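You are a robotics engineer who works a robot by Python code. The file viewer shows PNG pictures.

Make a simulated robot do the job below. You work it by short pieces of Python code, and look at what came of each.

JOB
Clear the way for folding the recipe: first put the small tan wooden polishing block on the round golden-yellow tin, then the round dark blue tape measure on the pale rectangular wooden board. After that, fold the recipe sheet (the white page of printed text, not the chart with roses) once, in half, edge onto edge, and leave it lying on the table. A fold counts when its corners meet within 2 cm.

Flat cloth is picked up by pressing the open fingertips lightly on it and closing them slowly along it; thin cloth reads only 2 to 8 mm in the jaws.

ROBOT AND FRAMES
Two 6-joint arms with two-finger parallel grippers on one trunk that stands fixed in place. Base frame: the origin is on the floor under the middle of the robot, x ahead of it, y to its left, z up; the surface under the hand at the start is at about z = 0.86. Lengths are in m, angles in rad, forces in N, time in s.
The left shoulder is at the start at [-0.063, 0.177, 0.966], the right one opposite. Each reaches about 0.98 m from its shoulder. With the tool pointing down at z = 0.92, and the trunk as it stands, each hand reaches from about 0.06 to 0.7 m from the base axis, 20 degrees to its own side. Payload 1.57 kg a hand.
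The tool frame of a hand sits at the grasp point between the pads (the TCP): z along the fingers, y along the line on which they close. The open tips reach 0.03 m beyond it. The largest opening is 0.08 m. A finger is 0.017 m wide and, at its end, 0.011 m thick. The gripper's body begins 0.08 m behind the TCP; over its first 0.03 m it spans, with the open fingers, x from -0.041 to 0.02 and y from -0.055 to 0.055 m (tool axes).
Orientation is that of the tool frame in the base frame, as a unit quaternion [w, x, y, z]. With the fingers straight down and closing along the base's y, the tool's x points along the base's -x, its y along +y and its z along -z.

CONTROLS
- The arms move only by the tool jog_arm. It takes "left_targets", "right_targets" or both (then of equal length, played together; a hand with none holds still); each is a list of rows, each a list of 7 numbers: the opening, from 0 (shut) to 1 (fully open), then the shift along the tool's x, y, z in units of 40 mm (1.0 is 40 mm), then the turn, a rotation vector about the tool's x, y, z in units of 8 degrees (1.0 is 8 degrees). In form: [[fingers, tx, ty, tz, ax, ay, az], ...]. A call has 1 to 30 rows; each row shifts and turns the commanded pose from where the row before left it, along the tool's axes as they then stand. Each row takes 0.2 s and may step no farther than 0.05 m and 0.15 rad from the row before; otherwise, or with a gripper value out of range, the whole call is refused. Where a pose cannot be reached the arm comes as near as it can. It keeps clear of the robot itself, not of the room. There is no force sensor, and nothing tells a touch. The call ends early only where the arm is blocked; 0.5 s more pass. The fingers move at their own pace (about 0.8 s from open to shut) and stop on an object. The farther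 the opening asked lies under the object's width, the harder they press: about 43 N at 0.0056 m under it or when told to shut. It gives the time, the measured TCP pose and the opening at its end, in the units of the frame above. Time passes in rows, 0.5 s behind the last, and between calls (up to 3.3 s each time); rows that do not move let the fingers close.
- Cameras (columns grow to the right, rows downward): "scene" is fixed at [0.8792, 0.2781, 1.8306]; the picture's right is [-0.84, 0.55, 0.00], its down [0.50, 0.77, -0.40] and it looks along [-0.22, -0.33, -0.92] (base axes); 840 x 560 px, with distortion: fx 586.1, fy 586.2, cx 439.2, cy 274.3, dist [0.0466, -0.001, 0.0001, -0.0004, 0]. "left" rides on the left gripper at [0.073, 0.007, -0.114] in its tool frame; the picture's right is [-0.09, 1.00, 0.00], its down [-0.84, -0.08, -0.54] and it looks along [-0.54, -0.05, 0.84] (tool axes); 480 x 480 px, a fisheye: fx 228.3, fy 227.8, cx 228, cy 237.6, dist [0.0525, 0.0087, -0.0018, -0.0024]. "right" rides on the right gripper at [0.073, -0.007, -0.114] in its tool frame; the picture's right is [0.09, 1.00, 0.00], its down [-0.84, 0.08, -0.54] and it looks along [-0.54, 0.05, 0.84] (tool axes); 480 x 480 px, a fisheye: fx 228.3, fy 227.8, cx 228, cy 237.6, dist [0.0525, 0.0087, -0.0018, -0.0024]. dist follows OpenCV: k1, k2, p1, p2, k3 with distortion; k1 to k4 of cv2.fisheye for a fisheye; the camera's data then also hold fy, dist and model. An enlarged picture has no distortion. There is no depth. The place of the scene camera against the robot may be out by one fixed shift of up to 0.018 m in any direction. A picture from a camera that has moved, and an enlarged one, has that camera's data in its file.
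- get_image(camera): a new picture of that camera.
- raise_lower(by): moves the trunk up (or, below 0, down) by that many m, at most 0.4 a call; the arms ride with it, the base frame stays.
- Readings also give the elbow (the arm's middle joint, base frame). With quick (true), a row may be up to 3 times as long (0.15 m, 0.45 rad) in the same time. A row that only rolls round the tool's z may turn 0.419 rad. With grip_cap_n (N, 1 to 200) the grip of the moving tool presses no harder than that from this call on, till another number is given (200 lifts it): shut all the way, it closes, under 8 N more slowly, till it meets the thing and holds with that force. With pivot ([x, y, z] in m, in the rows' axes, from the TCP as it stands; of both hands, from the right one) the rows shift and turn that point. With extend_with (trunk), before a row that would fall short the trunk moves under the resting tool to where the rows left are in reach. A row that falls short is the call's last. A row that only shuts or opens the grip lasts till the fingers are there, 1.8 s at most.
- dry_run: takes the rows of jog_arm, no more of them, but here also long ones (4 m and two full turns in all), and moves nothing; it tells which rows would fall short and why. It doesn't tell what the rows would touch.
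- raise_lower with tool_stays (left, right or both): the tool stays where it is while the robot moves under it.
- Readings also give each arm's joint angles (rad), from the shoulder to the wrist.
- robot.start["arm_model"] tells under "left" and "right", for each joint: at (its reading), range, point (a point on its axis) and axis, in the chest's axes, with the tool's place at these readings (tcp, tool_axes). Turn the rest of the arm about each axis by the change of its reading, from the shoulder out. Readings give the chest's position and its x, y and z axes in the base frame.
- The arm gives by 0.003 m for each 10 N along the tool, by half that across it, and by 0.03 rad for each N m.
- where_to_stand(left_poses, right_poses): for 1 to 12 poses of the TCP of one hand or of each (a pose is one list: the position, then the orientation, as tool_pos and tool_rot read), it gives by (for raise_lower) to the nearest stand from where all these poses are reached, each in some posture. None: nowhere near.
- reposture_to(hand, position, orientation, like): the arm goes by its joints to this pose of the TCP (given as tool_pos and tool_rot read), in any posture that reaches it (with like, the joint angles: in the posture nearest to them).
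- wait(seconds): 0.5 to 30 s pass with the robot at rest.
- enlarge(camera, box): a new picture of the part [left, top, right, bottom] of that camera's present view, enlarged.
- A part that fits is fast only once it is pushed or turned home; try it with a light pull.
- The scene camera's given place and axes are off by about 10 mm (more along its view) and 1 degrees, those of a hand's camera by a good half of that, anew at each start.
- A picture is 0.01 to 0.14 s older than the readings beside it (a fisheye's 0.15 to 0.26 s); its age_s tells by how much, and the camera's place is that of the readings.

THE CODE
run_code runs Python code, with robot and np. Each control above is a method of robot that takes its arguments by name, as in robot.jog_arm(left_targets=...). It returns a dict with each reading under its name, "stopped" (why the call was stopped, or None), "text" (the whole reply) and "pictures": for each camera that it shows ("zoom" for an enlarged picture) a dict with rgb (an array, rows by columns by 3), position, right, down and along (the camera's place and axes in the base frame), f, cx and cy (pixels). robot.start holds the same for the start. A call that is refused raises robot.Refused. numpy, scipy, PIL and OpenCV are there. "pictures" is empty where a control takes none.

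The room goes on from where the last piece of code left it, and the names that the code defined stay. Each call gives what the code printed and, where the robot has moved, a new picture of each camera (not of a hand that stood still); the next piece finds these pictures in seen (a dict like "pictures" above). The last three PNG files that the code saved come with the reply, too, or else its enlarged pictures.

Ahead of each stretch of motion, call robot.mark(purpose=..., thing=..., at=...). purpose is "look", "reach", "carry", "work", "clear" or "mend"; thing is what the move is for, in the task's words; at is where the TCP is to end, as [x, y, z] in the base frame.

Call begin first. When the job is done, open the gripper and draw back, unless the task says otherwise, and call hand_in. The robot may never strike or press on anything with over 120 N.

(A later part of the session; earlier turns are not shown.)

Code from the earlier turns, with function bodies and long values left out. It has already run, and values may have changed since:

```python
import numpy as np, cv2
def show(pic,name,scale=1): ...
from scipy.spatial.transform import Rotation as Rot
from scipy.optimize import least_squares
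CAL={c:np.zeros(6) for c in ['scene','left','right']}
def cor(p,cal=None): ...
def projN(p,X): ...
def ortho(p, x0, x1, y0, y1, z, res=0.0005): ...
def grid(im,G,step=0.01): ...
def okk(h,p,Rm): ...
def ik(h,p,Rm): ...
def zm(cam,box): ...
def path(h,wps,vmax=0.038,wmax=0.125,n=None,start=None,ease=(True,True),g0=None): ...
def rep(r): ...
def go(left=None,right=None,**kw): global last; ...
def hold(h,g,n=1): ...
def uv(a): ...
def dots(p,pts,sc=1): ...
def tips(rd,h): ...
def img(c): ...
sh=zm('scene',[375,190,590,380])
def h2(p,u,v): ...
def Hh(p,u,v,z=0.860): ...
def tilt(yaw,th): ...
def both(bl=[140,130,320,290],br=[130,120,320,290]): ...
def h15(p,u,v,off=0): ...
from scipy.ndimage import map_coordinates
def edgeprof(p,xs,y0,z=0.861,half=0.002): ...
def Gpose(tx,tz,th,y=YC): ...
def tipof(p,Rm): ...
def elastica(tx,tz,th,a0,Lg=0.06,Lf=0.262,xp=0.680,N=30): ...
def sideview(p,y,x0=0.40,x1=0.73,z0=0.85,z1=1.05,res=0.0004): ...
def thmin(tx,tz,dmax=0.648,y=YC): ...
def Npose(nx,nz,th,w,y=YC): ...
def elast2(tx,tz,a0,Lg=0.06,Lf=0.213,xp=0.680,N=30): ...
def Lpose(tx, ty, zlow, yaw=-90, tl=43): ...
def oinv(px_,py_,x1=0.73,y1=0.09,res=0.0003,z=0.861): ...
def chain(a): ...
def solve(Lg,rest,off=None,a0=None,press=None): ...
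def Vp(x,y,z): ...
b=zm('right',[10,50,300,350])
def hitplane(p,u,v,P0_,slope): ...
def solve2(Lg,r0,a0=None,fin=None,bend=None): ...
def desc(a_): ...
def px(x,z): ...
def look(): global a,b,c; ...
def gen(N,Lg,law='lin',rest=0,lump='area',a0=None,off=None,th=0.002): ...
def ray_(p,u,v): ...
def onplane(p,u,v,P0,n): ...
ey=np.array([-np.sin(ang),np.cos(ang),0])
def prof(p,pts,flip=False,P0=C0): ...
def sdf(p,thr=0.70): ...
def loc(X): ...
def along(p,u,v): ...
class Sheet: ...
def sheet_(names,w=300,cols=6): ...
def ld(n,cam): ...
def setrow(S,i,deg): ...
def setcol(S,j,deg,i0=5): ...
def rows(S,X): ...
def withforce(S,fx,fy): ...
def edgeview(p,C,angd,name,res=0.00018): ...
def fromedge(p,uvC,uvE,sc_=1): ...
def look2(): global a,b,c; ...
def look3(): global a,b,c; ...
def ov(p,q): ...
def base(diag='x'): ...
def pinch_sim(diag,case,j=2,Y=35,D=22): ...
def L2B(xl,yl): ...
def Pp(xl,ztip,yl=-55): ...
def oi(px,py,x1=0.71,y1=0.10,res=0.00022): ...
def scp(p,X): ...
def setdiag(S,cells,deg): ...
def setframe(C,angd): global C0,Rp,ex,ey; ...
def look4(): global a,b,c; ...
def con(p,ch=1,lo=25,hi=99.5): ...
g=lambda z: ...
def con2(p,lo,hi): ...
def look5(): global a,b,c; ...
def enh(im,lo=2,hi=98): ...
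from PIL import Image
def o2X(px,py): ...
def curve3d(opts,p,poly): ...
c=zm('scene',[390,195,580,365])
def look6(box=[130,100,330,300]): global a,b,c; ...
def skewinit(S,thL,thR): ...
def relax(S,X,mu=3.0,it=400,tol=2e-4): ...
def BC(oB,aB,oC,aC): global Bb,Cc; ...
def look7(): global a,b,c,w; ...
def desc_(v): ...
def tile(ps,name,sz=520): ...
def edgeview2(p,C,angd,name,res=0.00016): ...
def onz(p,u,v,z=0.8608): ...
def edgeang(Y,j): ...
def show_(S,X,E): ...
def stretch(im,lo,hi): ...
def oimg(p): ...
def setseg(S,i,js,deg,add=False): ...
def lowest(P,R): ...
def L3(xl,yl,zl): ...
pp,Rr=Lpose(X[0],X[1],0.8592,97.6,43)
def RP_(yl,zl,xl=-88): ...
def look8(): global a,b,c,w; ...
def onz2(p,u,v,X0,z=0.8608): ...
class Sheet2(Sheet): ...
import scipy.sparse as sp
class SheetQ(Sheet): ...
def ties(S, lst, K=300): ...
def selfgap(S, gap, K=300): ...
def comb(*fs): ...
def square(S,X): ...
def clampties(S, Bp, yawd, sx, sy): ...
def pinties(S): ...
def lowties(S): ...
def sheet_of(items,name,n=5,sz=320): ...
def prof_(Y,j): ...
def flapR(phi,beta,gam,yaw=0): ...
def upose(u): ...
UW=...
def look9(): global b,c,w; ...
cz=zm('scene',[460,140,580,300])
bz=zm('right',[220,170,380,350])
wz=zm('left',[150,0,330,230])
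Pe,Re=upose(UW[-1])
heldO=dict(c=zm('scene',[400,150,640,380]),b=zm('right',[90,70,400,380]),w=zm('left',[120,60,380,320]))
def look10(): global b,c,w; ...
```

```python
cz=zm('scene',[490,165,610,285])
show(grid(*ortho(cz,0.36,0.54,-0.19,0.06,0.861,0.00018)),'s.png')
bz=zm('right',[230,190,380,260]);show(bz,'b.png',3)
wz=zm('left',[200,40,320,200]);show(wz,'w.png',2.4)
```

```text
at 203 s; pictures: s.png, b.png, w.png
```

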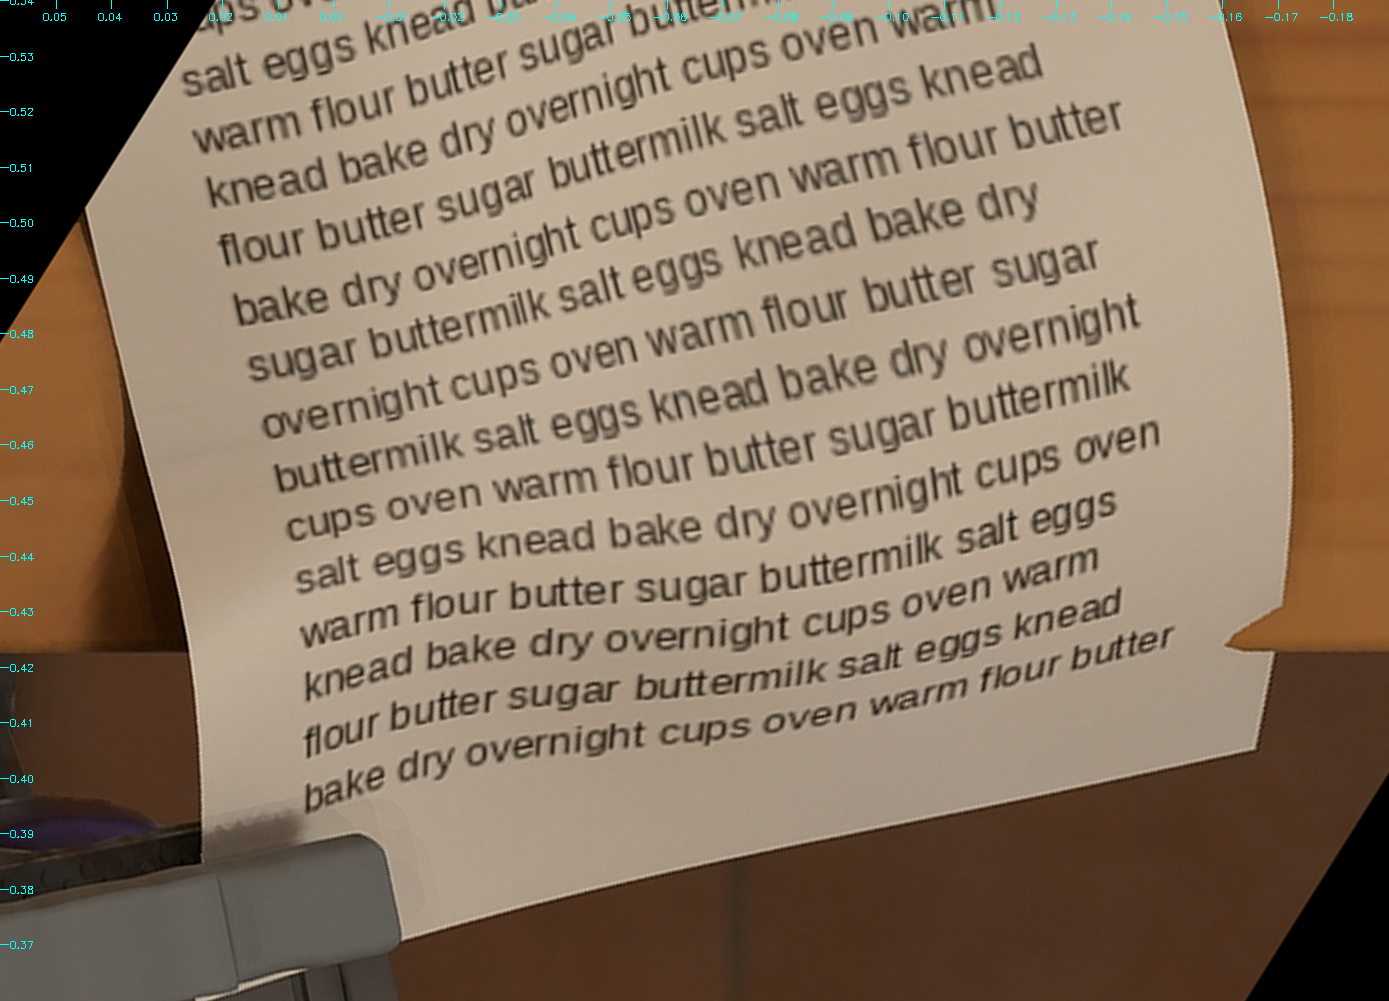

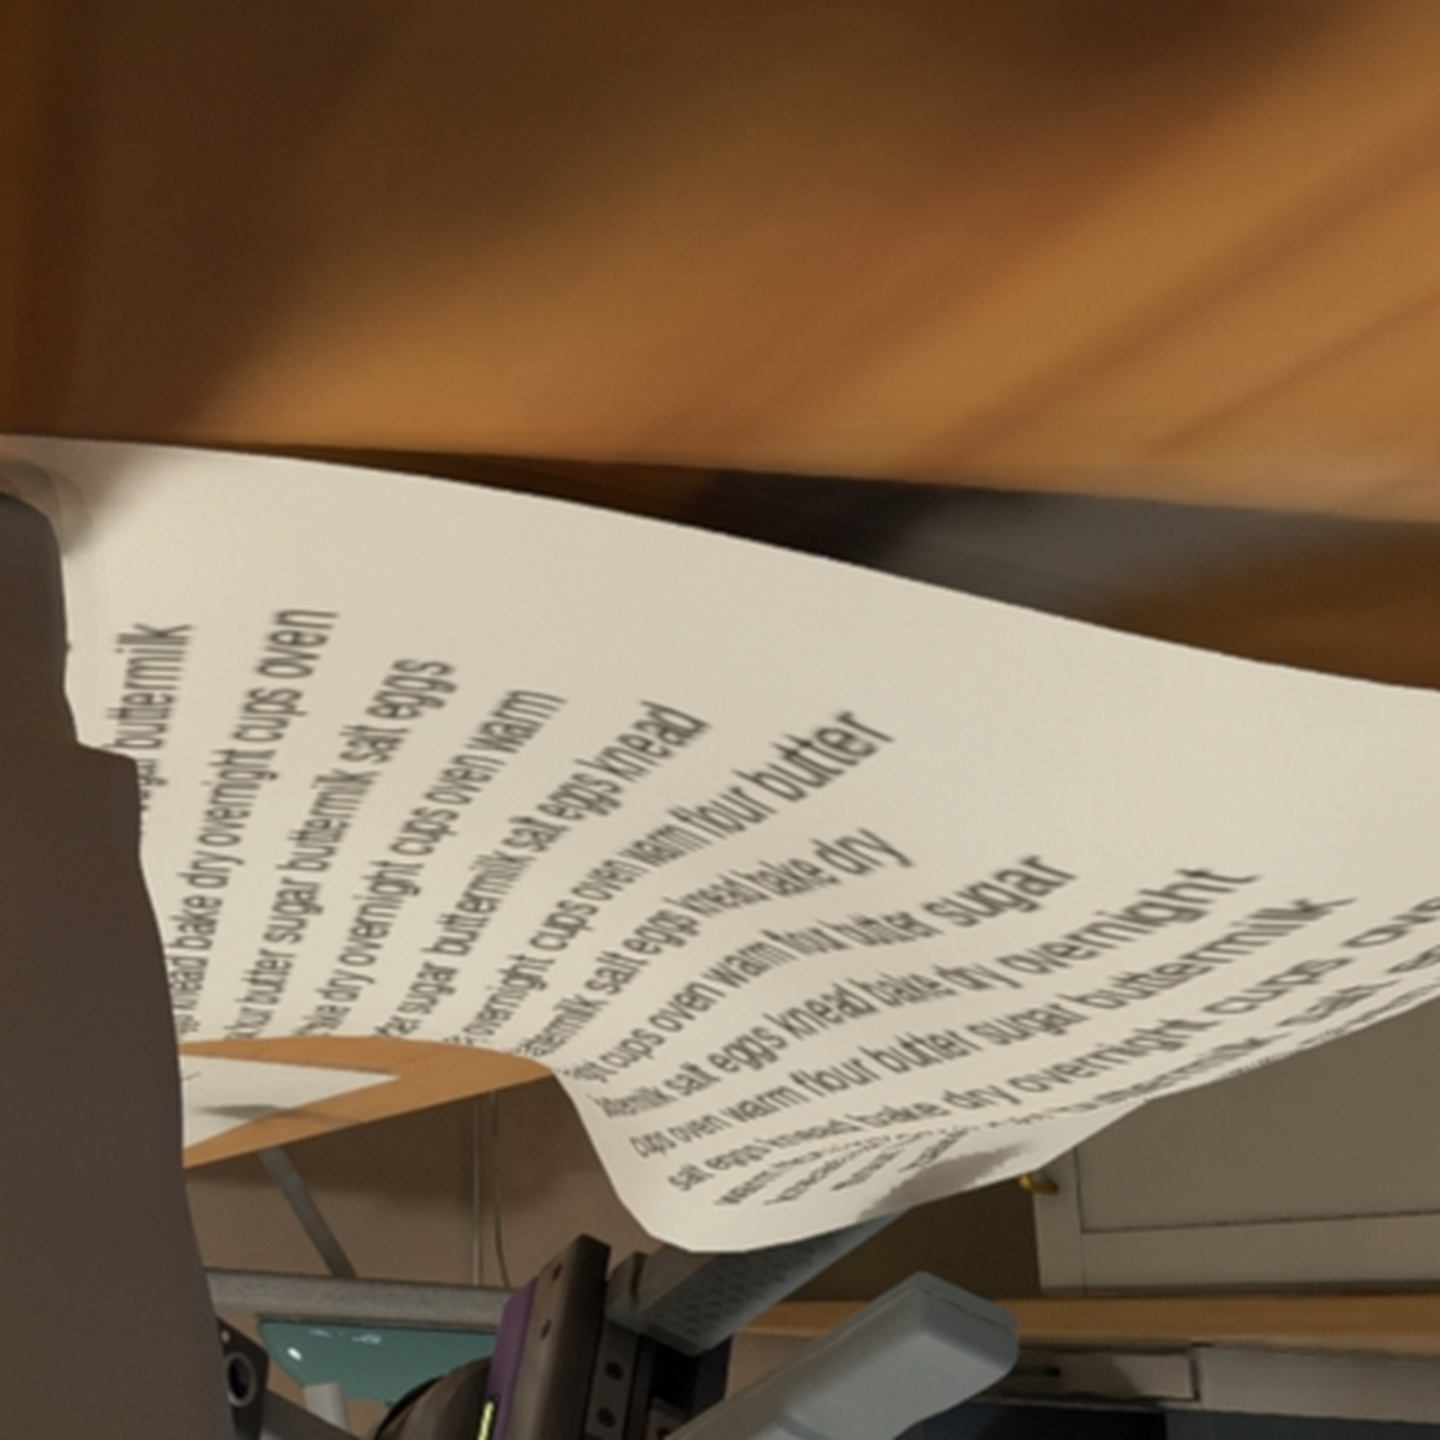

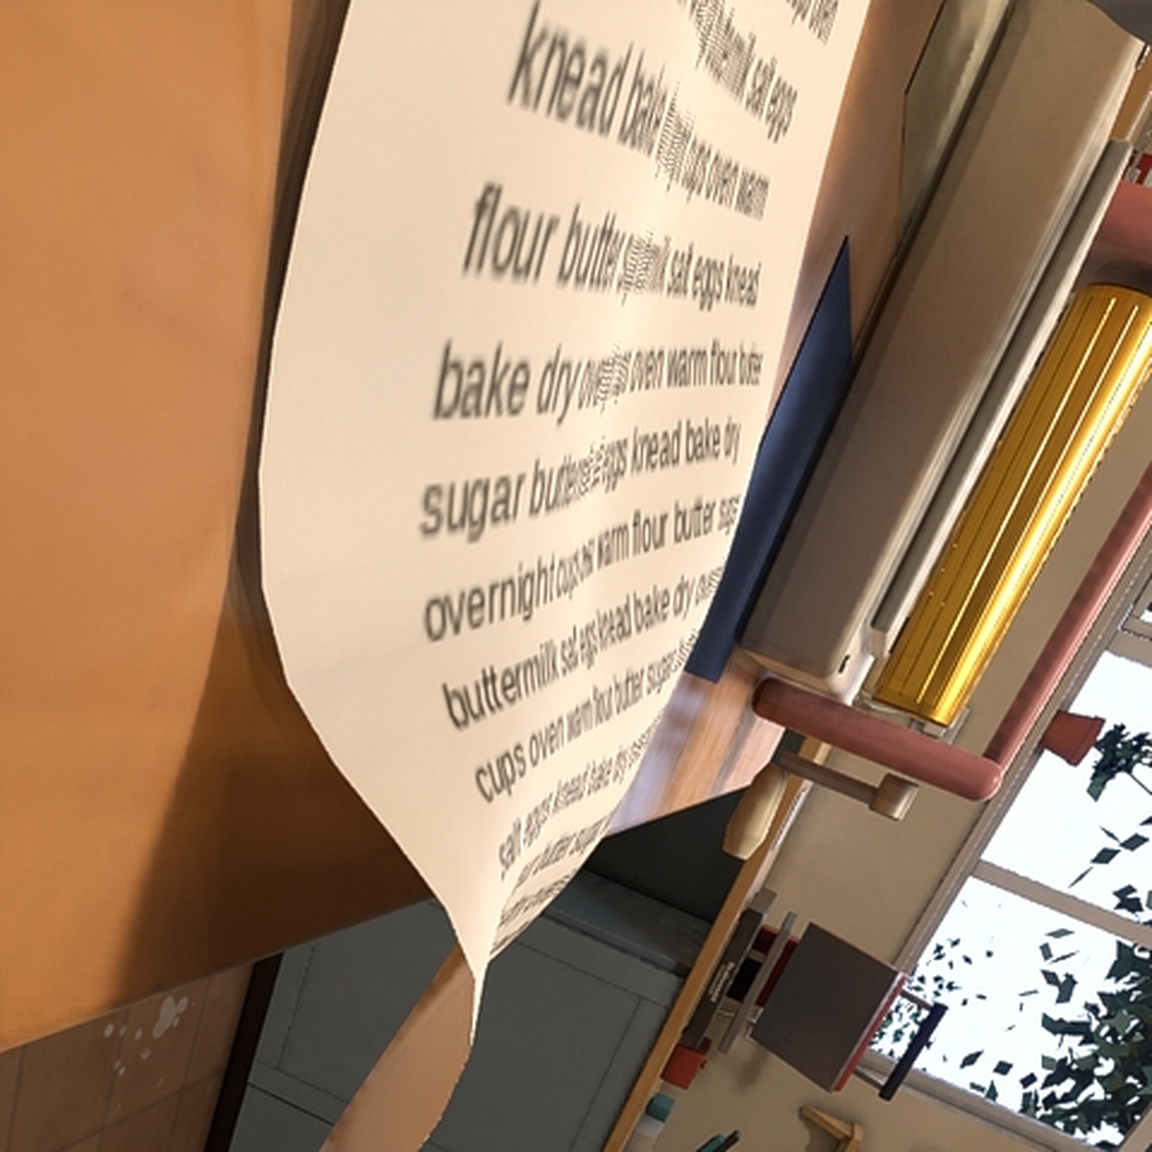

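```python
Pw=Pe+0.034*ey+[0,0,0.004]
pu=pp+[0,0,0.014]
robot.mark(purpose='clear',thing='recipe sheet',at=Pw.tolist())
go(left=path('left',[(Pw,Re,0.5)],n=5),right=path('right',[(pu,Rr,0)],n=5))
look10()
```

```text
left [0.3906 0.0753 0.9039] err mm [-1.1  0.5  1.6] rot deg [ 0.16 -0.16 -0.24] w 0.0396
right [ 0.602  -0.1548  0.901 ] err mm [ 0.8 -0.6  0.1] rot deg [-0.13  0.15 -0.04] w 0.0002
stopped: None clock 204.2 chest [-0.0932, -0.0007, 0.9708]
at 204 s; pictures: scene, right, left, s.png, b.png, w.png
```

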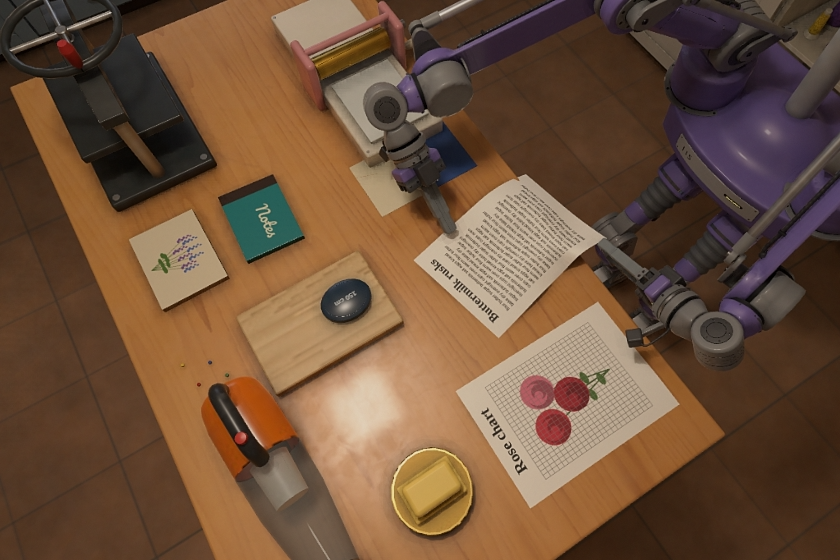

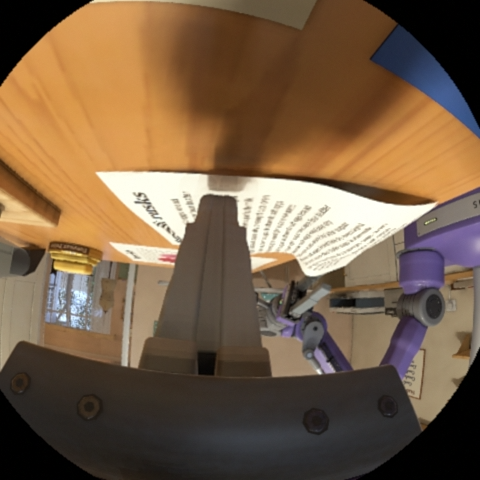

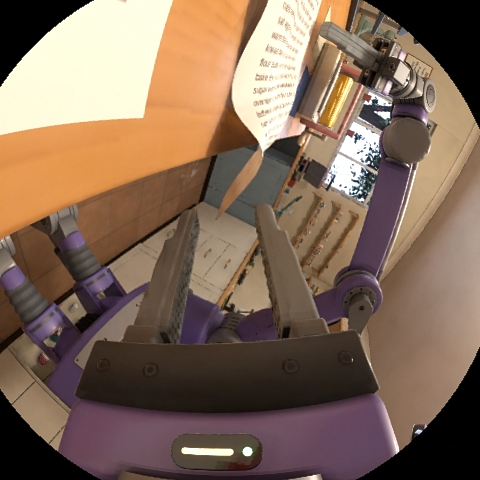

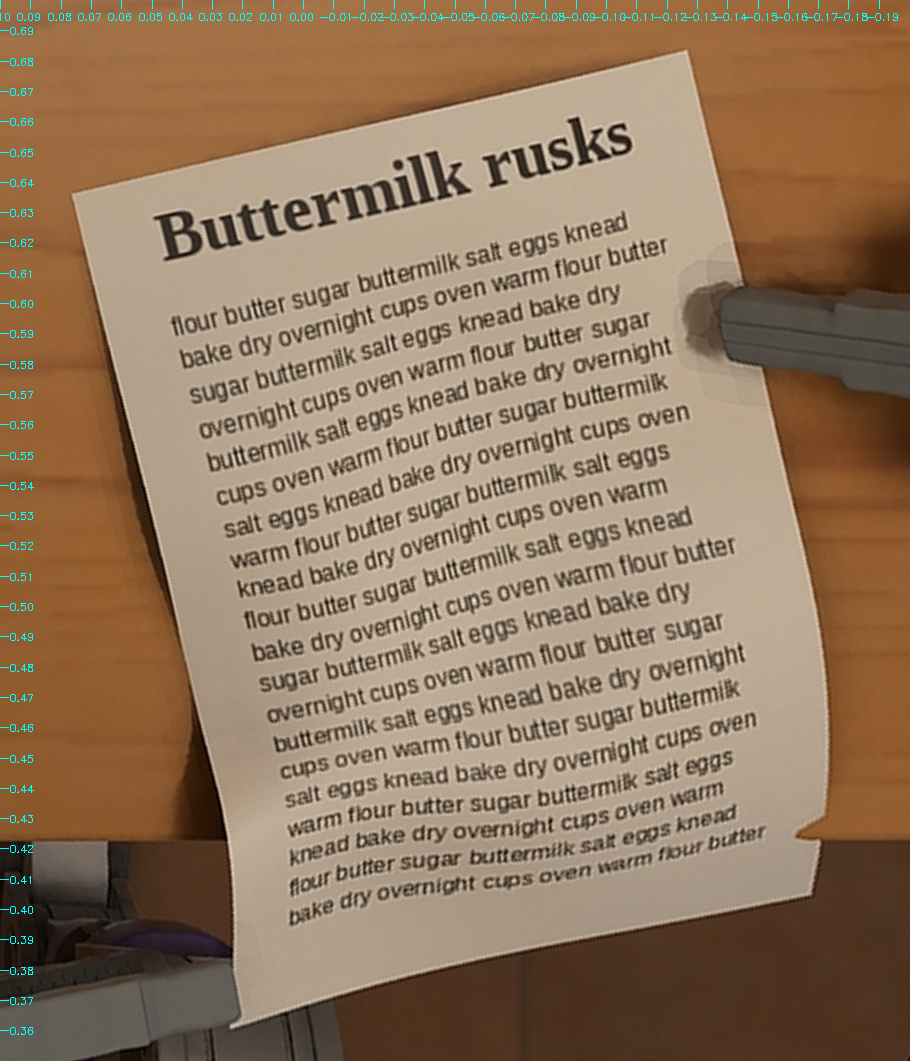

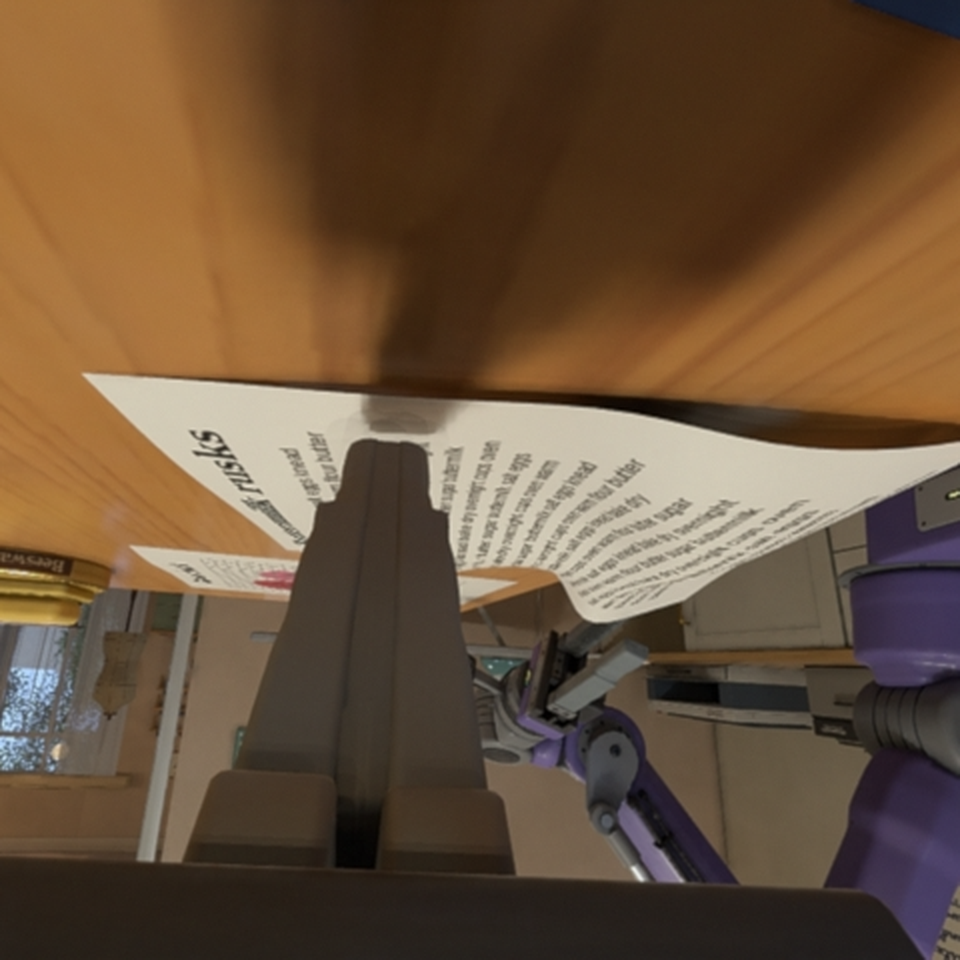

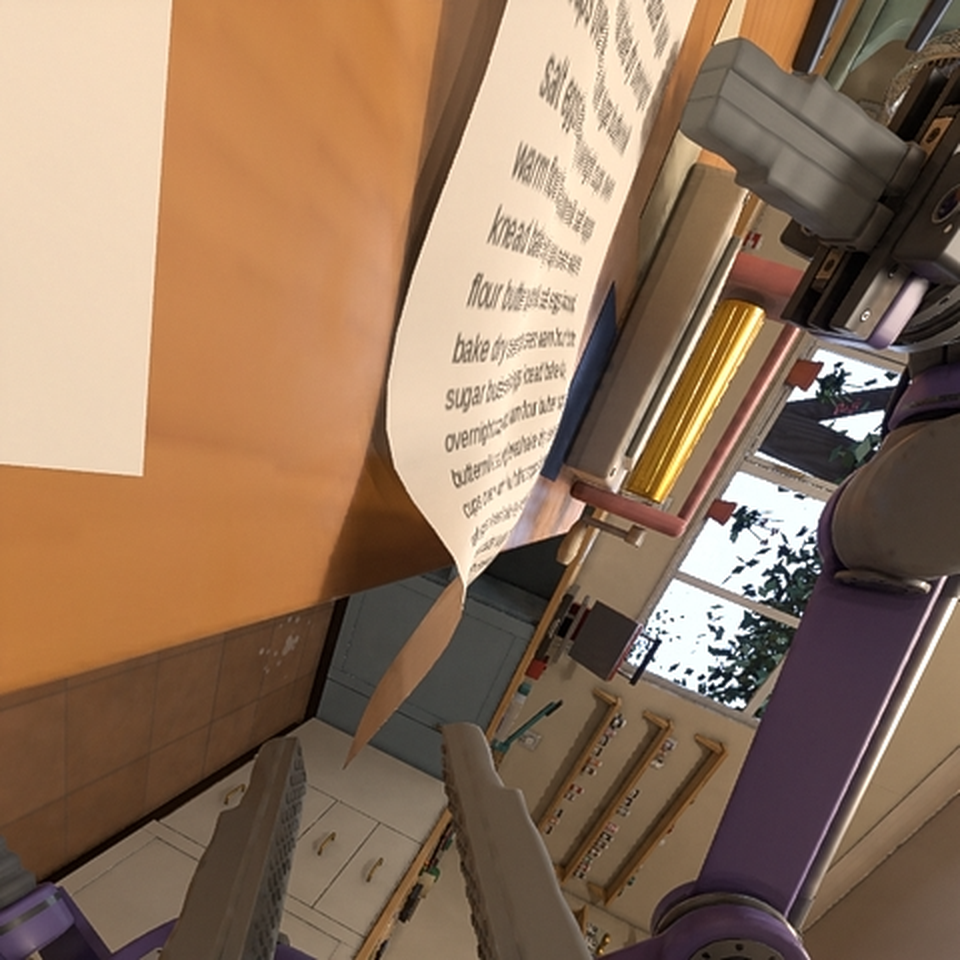

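```python
free0=dict(c=zm('scene',[400,150,640,380]),c1=zm('scene',[490,165,610,285]),c2=zm('scene',[410,205,560,345]),b=zm('right',[200,150,440,290]),b1=zm('right',[240,170,380,290]),w=zm('left',[170,0,330,230]),w1=zm('left',[210,30,320,170]))
show(grid(*ortho(sh,0.42,0.76,-0.19,0.11,0.861,0.00033)),'s.png')
print(CAL)
```

```text
{'scene': array([ 0.0025, -0.0072, -0.015 , -0.0023,  0.0052,  0.0064]), 'left': array([-0.0042,  0.0041, -0.0039,  0.0002, -0.0029, -0.0006]), 'right': array([0.0095, 0.0049, 0.007 , 0.004 , 0.0037, 0.0239])}
at 204 s; pictures: s.png
```

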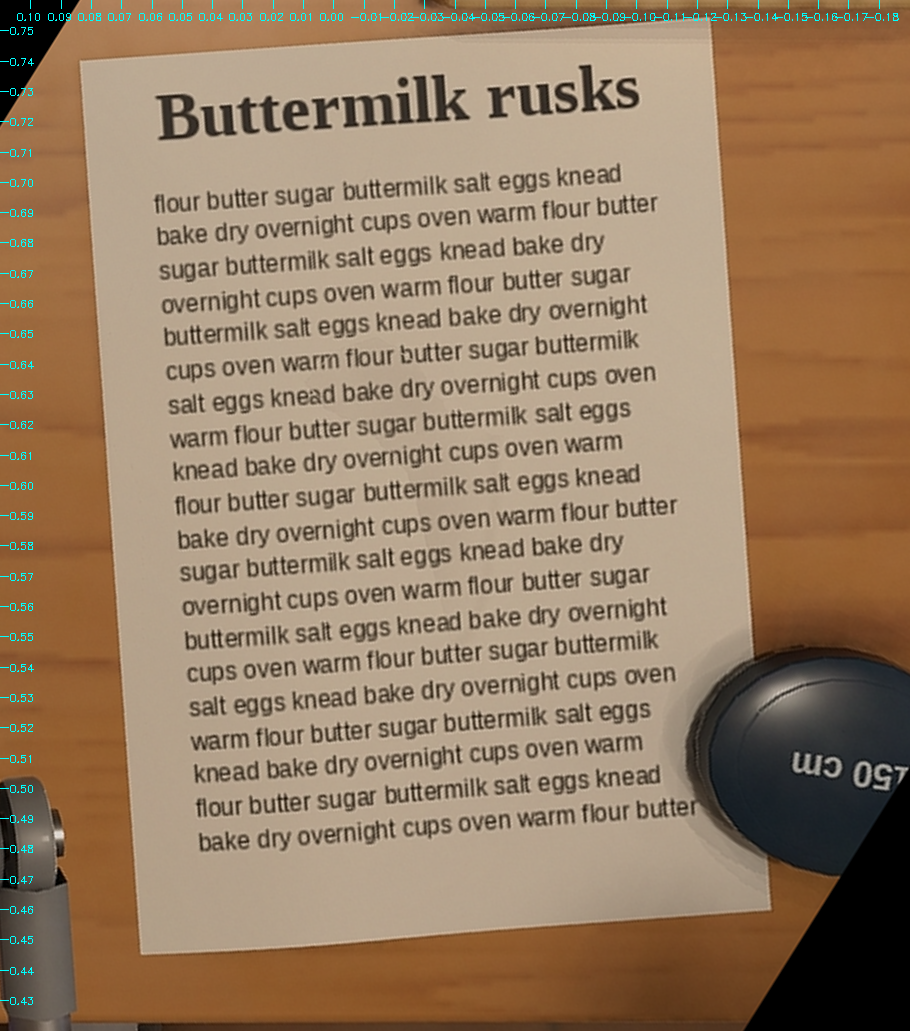

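```python
def o3(px,py,x1=0.76,y1=0.11,res=0.00033): return np.array([x1-py*res,y1-px*res,0.861])
Cv,Dv,Bv,Av=o3(80,60),o3(710,18),o3(140,955),o3(771,910)
TR_=0.4
uu,vv=np.meshgrid(np.arange(0,297.01,TR_),np.arange(0,210.01,TR_),indexing='ij')
su,sv_=uu[...,None]/297,vv[...,None]/210
Gv=(1-su)*((1-sv_)*Cv+sv_*Dv)+su*((1-sv_)*Bv+sv_*Av)
def dark(im,k=15):
    g=np.asarray(im,np.float32).mean(2);bg=cv2.GaussianBlur(cv2.morphologyEx(g,cv2.MORPH_CLOSE,np.ones((k,k),np.uint8)),(0,0),2);return np.clip(1-g/np.maximum(bg,1),0,1)
uvv=projN(cor(sh),Gv).astype(np.float32)
TEXc=cv2.remap(sh['rgb'].astype(np.uint8),uvv[...,0],uvv[...,1],cv2.INTER_CUBIC);TEX=dark(TEXc)
MASK=(uu>8)&(uu<275)&(vv>14)&(vv<192)&~((uu>200)&(vv>184))
TEX=TEX*MASK
def crW(t,n):
    # Catmull-Rom weights on n knots, linear end extension
    t=np.clip(t,0,n-1-1e-9);i=np.floor(t).astype(int);f=t-i
    w=np.stack([(-f**3+2*f*f-f)/2,(3*f**3-5*f*f+2)/2,(-3*f**3+4*f*f+f)/2,(f**3-f*f)/2],-1)
    W=np.zeros((len(t),n+2))
    for k_ in range(4): W[np.arange(len(t)),i+k_]+=w[:,k_]
    W[:,1]+=2*W[:,0];W[:,2]-=W[:,0];W[:,n]+=2*W[:,n+1];W[:,n-1]-=W[:,n+1];return W[:,1:n+1]
def basis(u,v,ni,nj): return (crW(u/297*(ni-1),ni)[:,:,None]*crW(v/210*(nj-1),nj)[:,None,:]).reshape(len(u),-1)
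# 2-D registration in the ortho picture of the scene camera
OI,_=ortho(free0['c'],0.35,0.70,-0.20,0.10,0.861,0.00033)
OI1,_=ortho(free0['c1'],0.35,0.70,-0.20,0.10,0.861,0.00033);mk=cv2.erode((OI1.sum(2)>0).astype(np.uint8),np.ones((9,9)))>0;OI=np.where(mk[...,None],OI1,OI)
OD=dark(OI,17)
starts=[(171,335),(180,368),(190,402),(199,436),(207,470),(216,505),(224,537),(231,568),(238,598),(244,630),(252,660),(259,690),(267,722),(274,752),(280,780),(285,808),(288,837),(289,867),(289,897),(289,925)]
ends=[(628,228),(668,252),(620,298),(650,325),(672,353),(667,388),(689,418),(669,457),(667,490),(692,524),(736,552),(691,595),(723,627),(746,661),(740,695),(757,725),(733,763),(723,792),(735,820),(766,836)]
vs=[(154,214),(157,245),(159,279),(162,312),(164,346),(166,379),(168,413),(170,447),(173,480),(175,515),(178,549),(180,581),(182,615),(185,649),(187,682),(189,716),(191,750),(194,783),(196,817),(199,851)]
ve=[(621,180),(658,210),(605,249),(631,280),(648,313),(639,347),(656,380),(631,415),(622,448),(640,481),(678,513),(624,548),(649,581),(667,614),(659,647),(676,680),(651,716),(643,749),(661,781),(698,814)]
Hm=cv2.getPerspectiveTransform(np.float32([(80,60),(710,18),(140,955),(771,910)]),np.float32([(0,0),(0,210),(297,0),(297,210)]))
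mu_=cv2.perspectiveTransform(np.float32([vs+ve]),Hm)[0]
MU=np.vstack([mu_,[(0,0),(0,210),(297,0),(297,210)]]);PX=np.array(starts+ends+[(72,194),(688,50),(231,1028),(812,895)],float)
def D2(ni,nj):
    a_=np.diff(np.eye(ni),2,axis=0);b_=np.diff(np.eye(nj),2,axis=0);return np.vstack([np.kron(a_,np.eye(nj)),np.kron(np.eye(ni),b_)])
def fit2d(ni,nj,verbose=False):
    Wm=basis(MU[:,0],MU[:,1],ni,nj);Rg=D2(ni,nj)
    P=np.linalg.lstsq(np.vstack([Wm,0.15*Rg]),np.vstack([PX,np.zeros((len(Rg),2))]),rcond=None)[0]
    sel=MASK[::3,::3];u_,v_=uu[::3,::3][sel],vv[::3,::3][sel];W=sp.csr_matrix(basis(u_,v_,ni,nj))
    for sg in (3.0,2.0,1.3,0.8,0.5):
        Tb=cv2.GaussianBlur(TEX,(0,0),sg/TR_)[::3,::3][sel];Ib=cv2.GaussianBlur(OD*(OD<0.95),(0,0),sg/0.33);gy,gx=np.gradient(Ib)
        for it in range(12):
            q=W@P;S_=lambda A:map_coordinates(A,[q[:,1],q[:,0]],order=1)
            I_=S_(Ib);gn=(I_@Tb)/(Tb@Tb);r=I_-gn*Tb;J=sp.hstack([W.multiply(S_(gx)[:,None]),W.multiply(S_(gy)[:,None])]).tocsr()
            lam=0.002;Z=np.kron(np.eye(2),Rg);Zc=np.kron(np.eye(2),Wm[-4:]);p_=P.T.ravel()
            A_=(J.T@J).toarray()+lam*0.1*Z.T@Z+0.05*Zc.T@Zc;b_=J.T@r+lam*0.1*Z.T@(Z@p_)+0.05*Zc.T@(Zc@p_-PX[-4:].T.ravel())
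            P=(p_-np.linalg.solve(A_,b_)).reshape(2,-1).T
    return P,np.sqrt((r**2).mean())
for g_ in ((9,7),(9,9),(9,6),(9,8),(10,7),(11,8),(13,9),(17,13)):
    P,e=fit2d(*g_);print(g_,round(e,5))
    if g_==(9,7): P97=P
    if g_==(17,13): P17=P
im=OI.copy()
for q in P97: cv2.circle(im,tuple(np.round(q).astype(int).tolist()),4,(255,0,0),-1)
for q in P17: cv2.circle(im,tuple(np.round(q).astype(int).tolist()),2,(0,0,255),-1)
Image.fromarray(im).save('s.png')
```

```text
(9, 7) 0.02554
(9, 9) 0.02455
(9, 6) 0.0305
(9, 8) 0.02491
(10, 7) 0.02681
(11, 8) 0.02517
(13, 9) 0.0236
(17, 13) 0.02298
at 204 s; pictures: s.png
```

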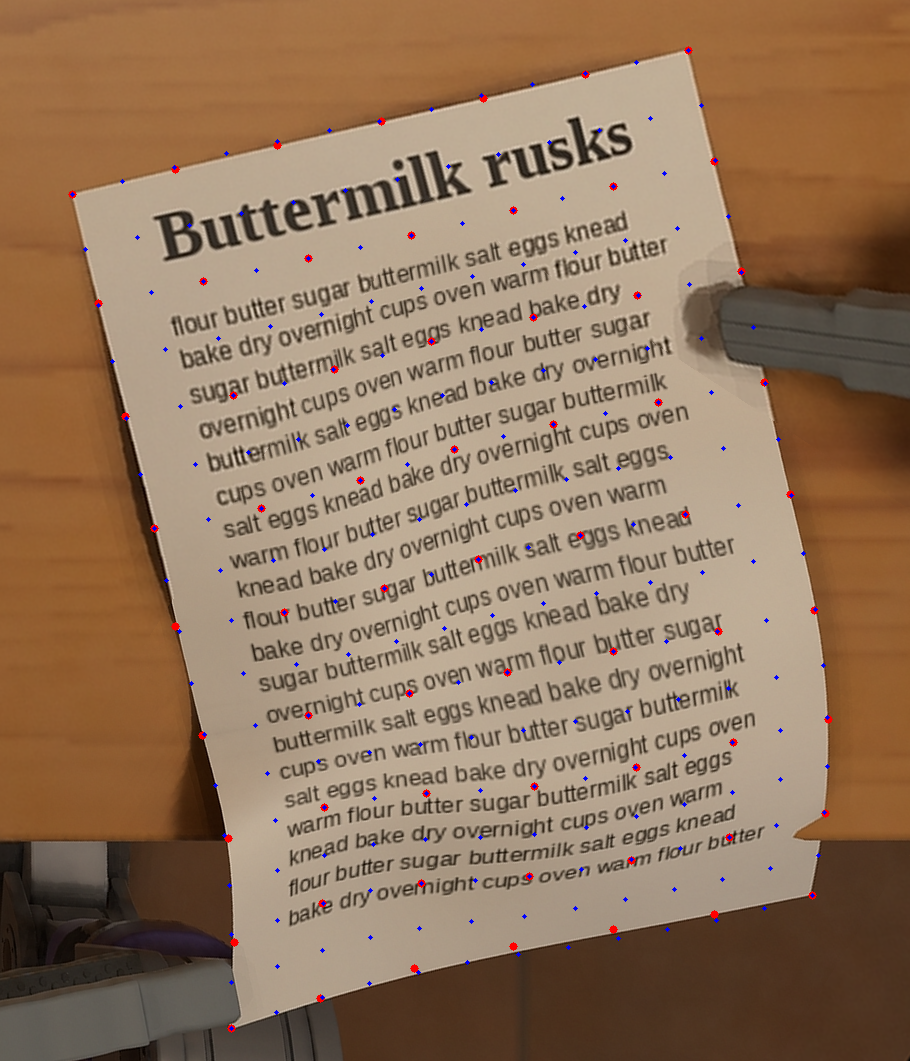

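```python
oS=cor(free0['c'])['position']
def lift(P,z):
    X0=np.stack([0.70-P[:,1]*0.00033,0.10-P[:,0]*0.00033,np.full(len(P),0.861)],1);return oS+(X0-oS)*((z-oS[2])/(0.861-oS[2]))[:,None]
Z0=np.zeros((9,7));Z0[6]=[24,22,20,19,18,17,15];Z0[5]=[1,6,8,9,10,11,10];Z0[7]=[20,15,8,4,3,2,2];Z0[8]=[2,-2,-8,-12,-14,-16,-17]
def draw(p,X,sc=2.4):
    im=cv2.resize(p['rgb'].astype(np.uint8),None,fx=sc,fy=sc,interpolation=cv2.INTER_CUBIC);q=(projN(cor(p),X)+.5)*sc-.5;q=q.reshape(9,7,2)
    for i in range(9):
        for j in range(7):
            if np.abs(q[i,j]).max()<5000:
                cv2.circle(im,tuple(np.round(q[i,j]).astype(int).tolist()),3,(255,0,0),-1);cv2.putText(im,'%d%d'%(i,j),tuple((np.round(q[i,j]).astype(int)+[3,-3]).tolist()),0,0.4,(0,0,255))
    return im
X0_=lift(P97,0.861+Z0.ravel()/1000)
Image.fromarray(draw(free0['b'],X0_)).save('b.png');Image.fromarray(draw(free0['w'],X0_)).save('w.png')
```

```text
at 204 s; pictures: b.png, w.png
```

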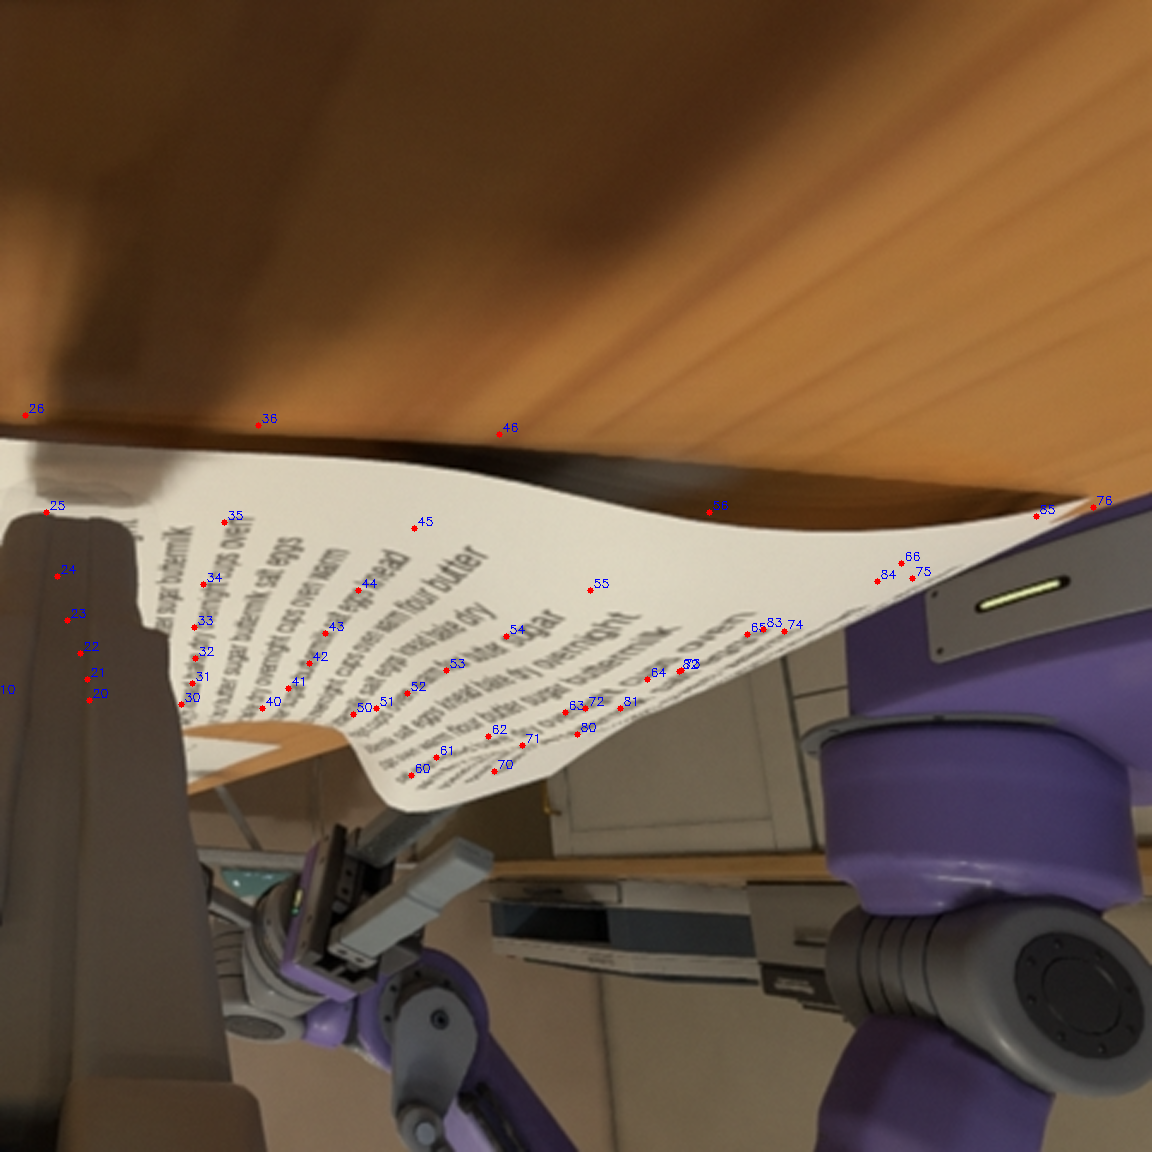

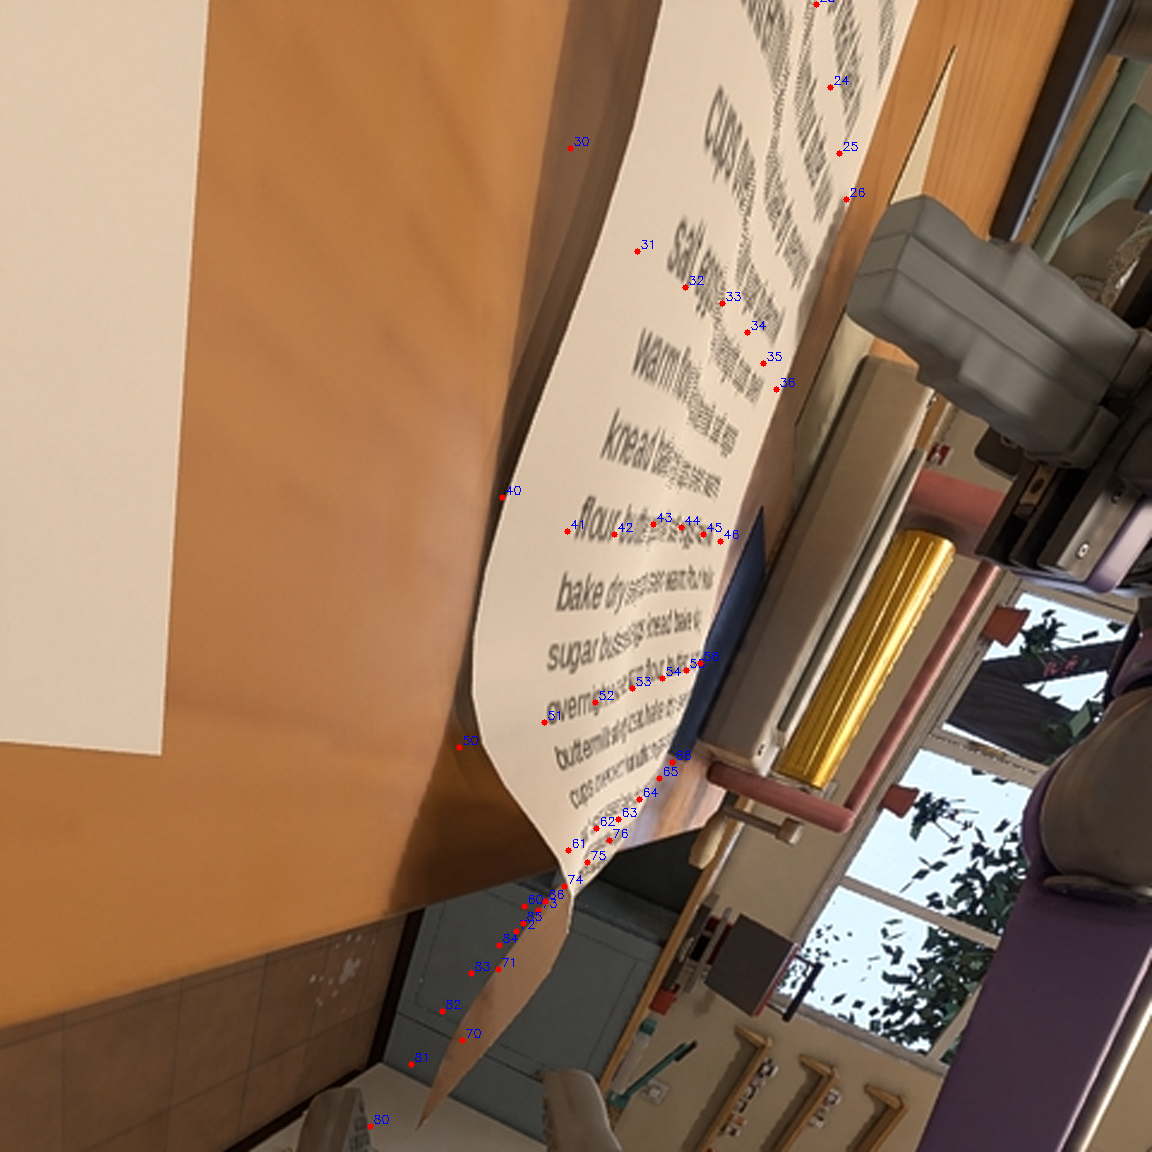

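```python
s24=lambda q:(np.array(q,float)+.5)/2.4-.5
mR=s24([(190,527),(253,517),(298,540),(348,553),(410,560),(487,553),(490,612),(558,618),(635,622),(672,632),(755,615)]);uR=mu_[20+5:20+16]
mL=s24([(706,120),(668,252),(634,366),(601,455),(571,537),(556,611),(548,668),(547,725),(559,769),(572,809)]);uL=mu_[5:15]
WR=basis(uR[:,0],uR[:,1],9,7);WL=basis(uL[:,0],uL[:,1],9,7)
def dense(poly): poly=s24(poly);t=np.linspace(0,1,60)[:,None];return np.vstack([poly[i]*(1-t)+poly[i+1]*t for i in range(len(poly)-1)])
eRR=dense([(0,438),(200,451),(400,462),(500,480),(600,503),(700,521),(780,530),(860,532),(950,526),(1030,514),(1090,498)])
eRL=dense([(185,732),(230,723),(290,722),(330,727),(348,736),(368,772),(388,803),(410,812),(450,808),(500,793),(550,776)])
eLL=dense([(662,0),(640,100),(600,235),(560,345),(520,450),(490,550),(474,640),(473,700),(484,745),(520,800),(556,852),(570,900),(568,935),(540,980),(480,1055),(418,1130)])
eLR=dense([(918,0),(870,140),(820,265),(780,395),(745,505),(712,620),(690,700),(668,755),(635,820)])
def eW(us,v): us=np.array(us,float);return basis(us,np.full(len(us),v),9,7)
W_RR=eW(np.arange(85,255,10),210);W_RL=eW(np.arange(120,270,10),0);W_LL=eW(np.arange(100,297,8),0);W_LR=eW(np.arange(50,235,12),210)
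def camx(p,d):
    q=cor(p);M=np.array([q['right'],q['down'],q['along']]).T;M2=M@Rot.from_rotvec(d[:3]).as_matrix();q=dict(q);q['position']=q['position']+M@d[3:];q['right'],q['down'],q['along']=M2.T;return q
def dcurve(q,D): return np.sqrt(((q[:,None]-D[None])**2).sum(2).min(1)+0.05)
Rg=D2(9,7)
def geo(x):
    X=lift(P97,0.861+x[:63]/1000);cR=camx(free0['b'],x[63:69]/1000);cL=camx(free0['w'],x[69:75]/1000)
    return X,cR,cL
def res_geo(x,smooth=0.15):
    X,cR,cL=geo(x);z=x[:63].reshape(9,7)
    return np.concatenate([0.6*(projN(cR,WR@X)-mR).ravel(),0.6*(projN(cL,WL@X)-mL).ravel(),dcurve(projN(cR,W_RR@X),eRR),dcurve(projN(cR,W_RL@X),eRL),dcurve(projN(cL,W_LL@X),eLL),dcurve(projN(cL,W_LR@X),eLR),(projN(cL,X[56])-s24((418,1130))),
      smooth*(Rg@x[:63]),x[63:]/np.tile([8,8,8,4,4,4],2),z[0]*1.0,z[1,3:]*0.5,z[2:4,6]*1.0,3*np.minimum(z[:7].ravel()+0.5,0)])
r_=least_squares(res_geo,np.concatenate([Z0.ravel(),np.zeros(12)]),loss='soft_l1');xg=r_.x;print(r_.cost,xg[63:].round(1));print(xg[:63].reshape(9,7).round(0))
# photometric refinement
sel=MASK[::4,::2]&(uu[::4,::2]>95)&(uu[::4,::2]<232);u_,v_=uu[::4,::2][sel],vv[::4,::2][sel];Wp=sp.csr_matrix(basis(u_,v_,9,7))
def darkN(p): return dark(cv2.resize(p['rgb'].astype(np.uint8),None,fx=2,fy=2,interpolation=cv2.INTER_CUBIC),31)
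DR_,DL_=darkN(free0['b']),darkN(free0['w'])
x=xg.copy()
for sg,sp_ in ((2.5,4),(1.6,2.5),(1.0,1.5)):
    Tb=cv2.GaussianBlur(TEX,(0,0),sigmaX=sg*1.5/TR_,sigmaY=sg/TR_*0.7)[::4,::2][sel];IR,IL=[cv2.GaussianBlur(D,(0,0),sp_) for D in (DR_,DL_)]
    def res_all(x):
        X,cR,cL=geo(x);Y=Wp@X;out=[res_geo(x,0.05)]
        for cam,I,m in ((cR,IR,(v_>60)&(u_>105)),(cL,IL,v_<130)):
            q=projN(cam,Y[m])*2+.5;val=map_coordinates(I,[q[:,1],q[:,0]],order=1,mode='nearest');t=Tb[m];val=(val-val.mean())/val.std();t=(t-t.mean())/t.std();out.append(0.25*(val-t))
        return np.concatenate(out)
    r_=least_squares(res_all,x,max_nfev=12,diff_step=None,x_scale=1.0,jac='2-point');x=r_.x;print(sg,r_.cost)
print(x[63:].round(1));print(x[:63].reshape(9,7).round(0));xF=x.copy()
XF=geo(x)[0].reshape(9,7,3)*1000
print('along',(np.linalg.norm(np.diff(XF,axis=0),axis=2)-37.125).round(1),sep='\n');print('across',(np.linalg.norm(np.diff(XF,axis=1),axis=2)-34.8).round(1),sep='\n')
dg=np.hypot(37.125,34.8)
print('diag a',(np.linalg.norm(XF[1:,1:]-XF[:-1,:-1],axis=2)-dg).round(1),sep='\n');print('diag b',(np.linalg.norm(XF[1:,:-1]-XF[:-1,1:],axis=2)-dg).round(1),sep='\n')
```

```text
81.46924823049669 [ 14.5  -3.6   9.    4.   -1.3  -0.2   3.1 -11.7   7.2  -0.8   2.1  -1.3]
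[[ -0.  -0.  -0.  -0.  -0.  -0.  -0.]
 [ -0.   2.   2.   1.   0.  -0.  -0.]
 [  0.   6.   6.   3.   1.   0.   0.]
 [  7.  12.   9.   6.   2.  -1.   1.]
 [ -1.   9.  12.  10.   6.   2.   3.]
 [  4.  12.  13.  12.  11.  15.   9.]
 [ 32.  23.  13.  10.  12.  14.   8.]
 [ 26.  17.  10.   5.   3.   2.  -1.]
 [ 14.   9.   4.  -2.  -7. -10. -12.]]
2.5 870.2144334314736
1.6 803.4349840897772
1.0 855.8916913502347
[ 13.1  -3.9   8.5   4.1  -1.3  -0.4   2.3 -10.3   5.9  -0.9   2.   -2.2]
[[  0.  -0.  -0.  -0.  -0.  -0.  -0.]
 [  8.   4.   2.   0.   0.   0.  -0.]
 [ -1.   8.   8.   4.   1.   2.   0.]
 [  7.  13.   8.  11.   2.  -1.   1.]
 [ -1.   9.   8.   7.   3.   2.   3.]
 [  4.  12.  12.  11.  12.  15.   9.]
 [ 32.  25.  22.  12.  10.  15.   8.]
 [ 26.  20.   8.   7.   3.   2.  -1.]
 [ 14.   6.  -0.  -3.  -6. -10. -15.]]
along
[[-1.8  0.2  1.1  1.5  1.3  0.9  0.7]
 [ 5.1  0.1 -1.4 -2.6 -1.5 -0.9 -0.1]
 [-1.6 -0.7  0.  -3.  -1.7  0.2 -0.2]
 [ 0.  -0.4 -0.9  1.8 -0.1 -0.3 -0. ]
 [-2.1 -4.1 -3.6 -0.6 -0.6 -1.1 -0.4]
 [-2.4 -9.8 -7.4  0.6  2.3 -0.6 -0.7]
 [-0.3 -3.6  1.5 -4.6 -2.8  2.4 -0.9]
 [-0.6  3.7 -3.8 -8.  -8.2 -3.1 -0.1]]
across
[[ 0.1 -0.1  0.5 -0.4 -0.3  0.2]
 [ 1.3  1.   0.5 -0.3 -0.7 -0.2]
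 [ 0.9 -0.7 -0.4  0.4  0.1  1. ]
 [ 0.4  0.1 -3.1  2.8  1.3  0.4]
 [ 0.8 -1.2 -2.2  0.7  1.2 -0.3]
 [ 0.2 -1.1 -1.7  0.1 -0.8 -0. ]
 [-0.5 -0.6  5.  -0.4 -3.2  0.6]
 [-2.5  2.8  1.2  0.4 -1.6 -1. ]
 [-1.9 -0.9 -0.7  0.2  0.9  0.7]]
diag a
[[-0.1  1.5  2.3  1.4  0.9  0.9]
 [ 2.3 -0.7 -3.  -2.9 -2.2 -0.3]
 [-0.7 -0.8 -5.3 -1.4 -0.1  0.4]
 [-0.9 -0.7 -4.   3.7  1.8  0. ]
 [-2.6 -3.8 -3.5  0.1 -1.  -1.8]
 [-8.9 -8.7 -0.   1.7 -3.8 -0. ]
 [-6.   1.1  3.3 -4.9 -6.9  0.1]
 [-2.2  1.2 -6.8 -8.9 -7.5 -2.8]]
diag b
[[-0.2  0.   0.3  0.2  0.   0.3]
 [ 1.4 -0.   0.  -0.2 -0.   0.1]
 [-0.1 -0.3 -0.1 -0.2 -0.3  0.5]
 [ 1.3 -1.2  0.7 -0.4 -0.4 -0.1]
 [-1.1 -3.3 -2.3 -0.7 -0.2 -0.1]
 [-2.6 -4.7 -3.9  0.1  2.  -0.6]
 [ 0.8 -1.8 -2.  -0.6  2.5  0.6]
 [ 1.4 -0.4 -1.4 -2.1 -1.4  0.1]]
at 204 s; pictures: none, as the robot has not moved
```

```python
Image.fromarray(draw(free0['w'],geo(xF)[0])).save('w.png')
wz=zm('left',[200,130,290,230]);Image.fromarray(draw(wz,geo(xF)[0])).save('b.png')
```

```text
at 204 s; pictures: w.png, b.png
```

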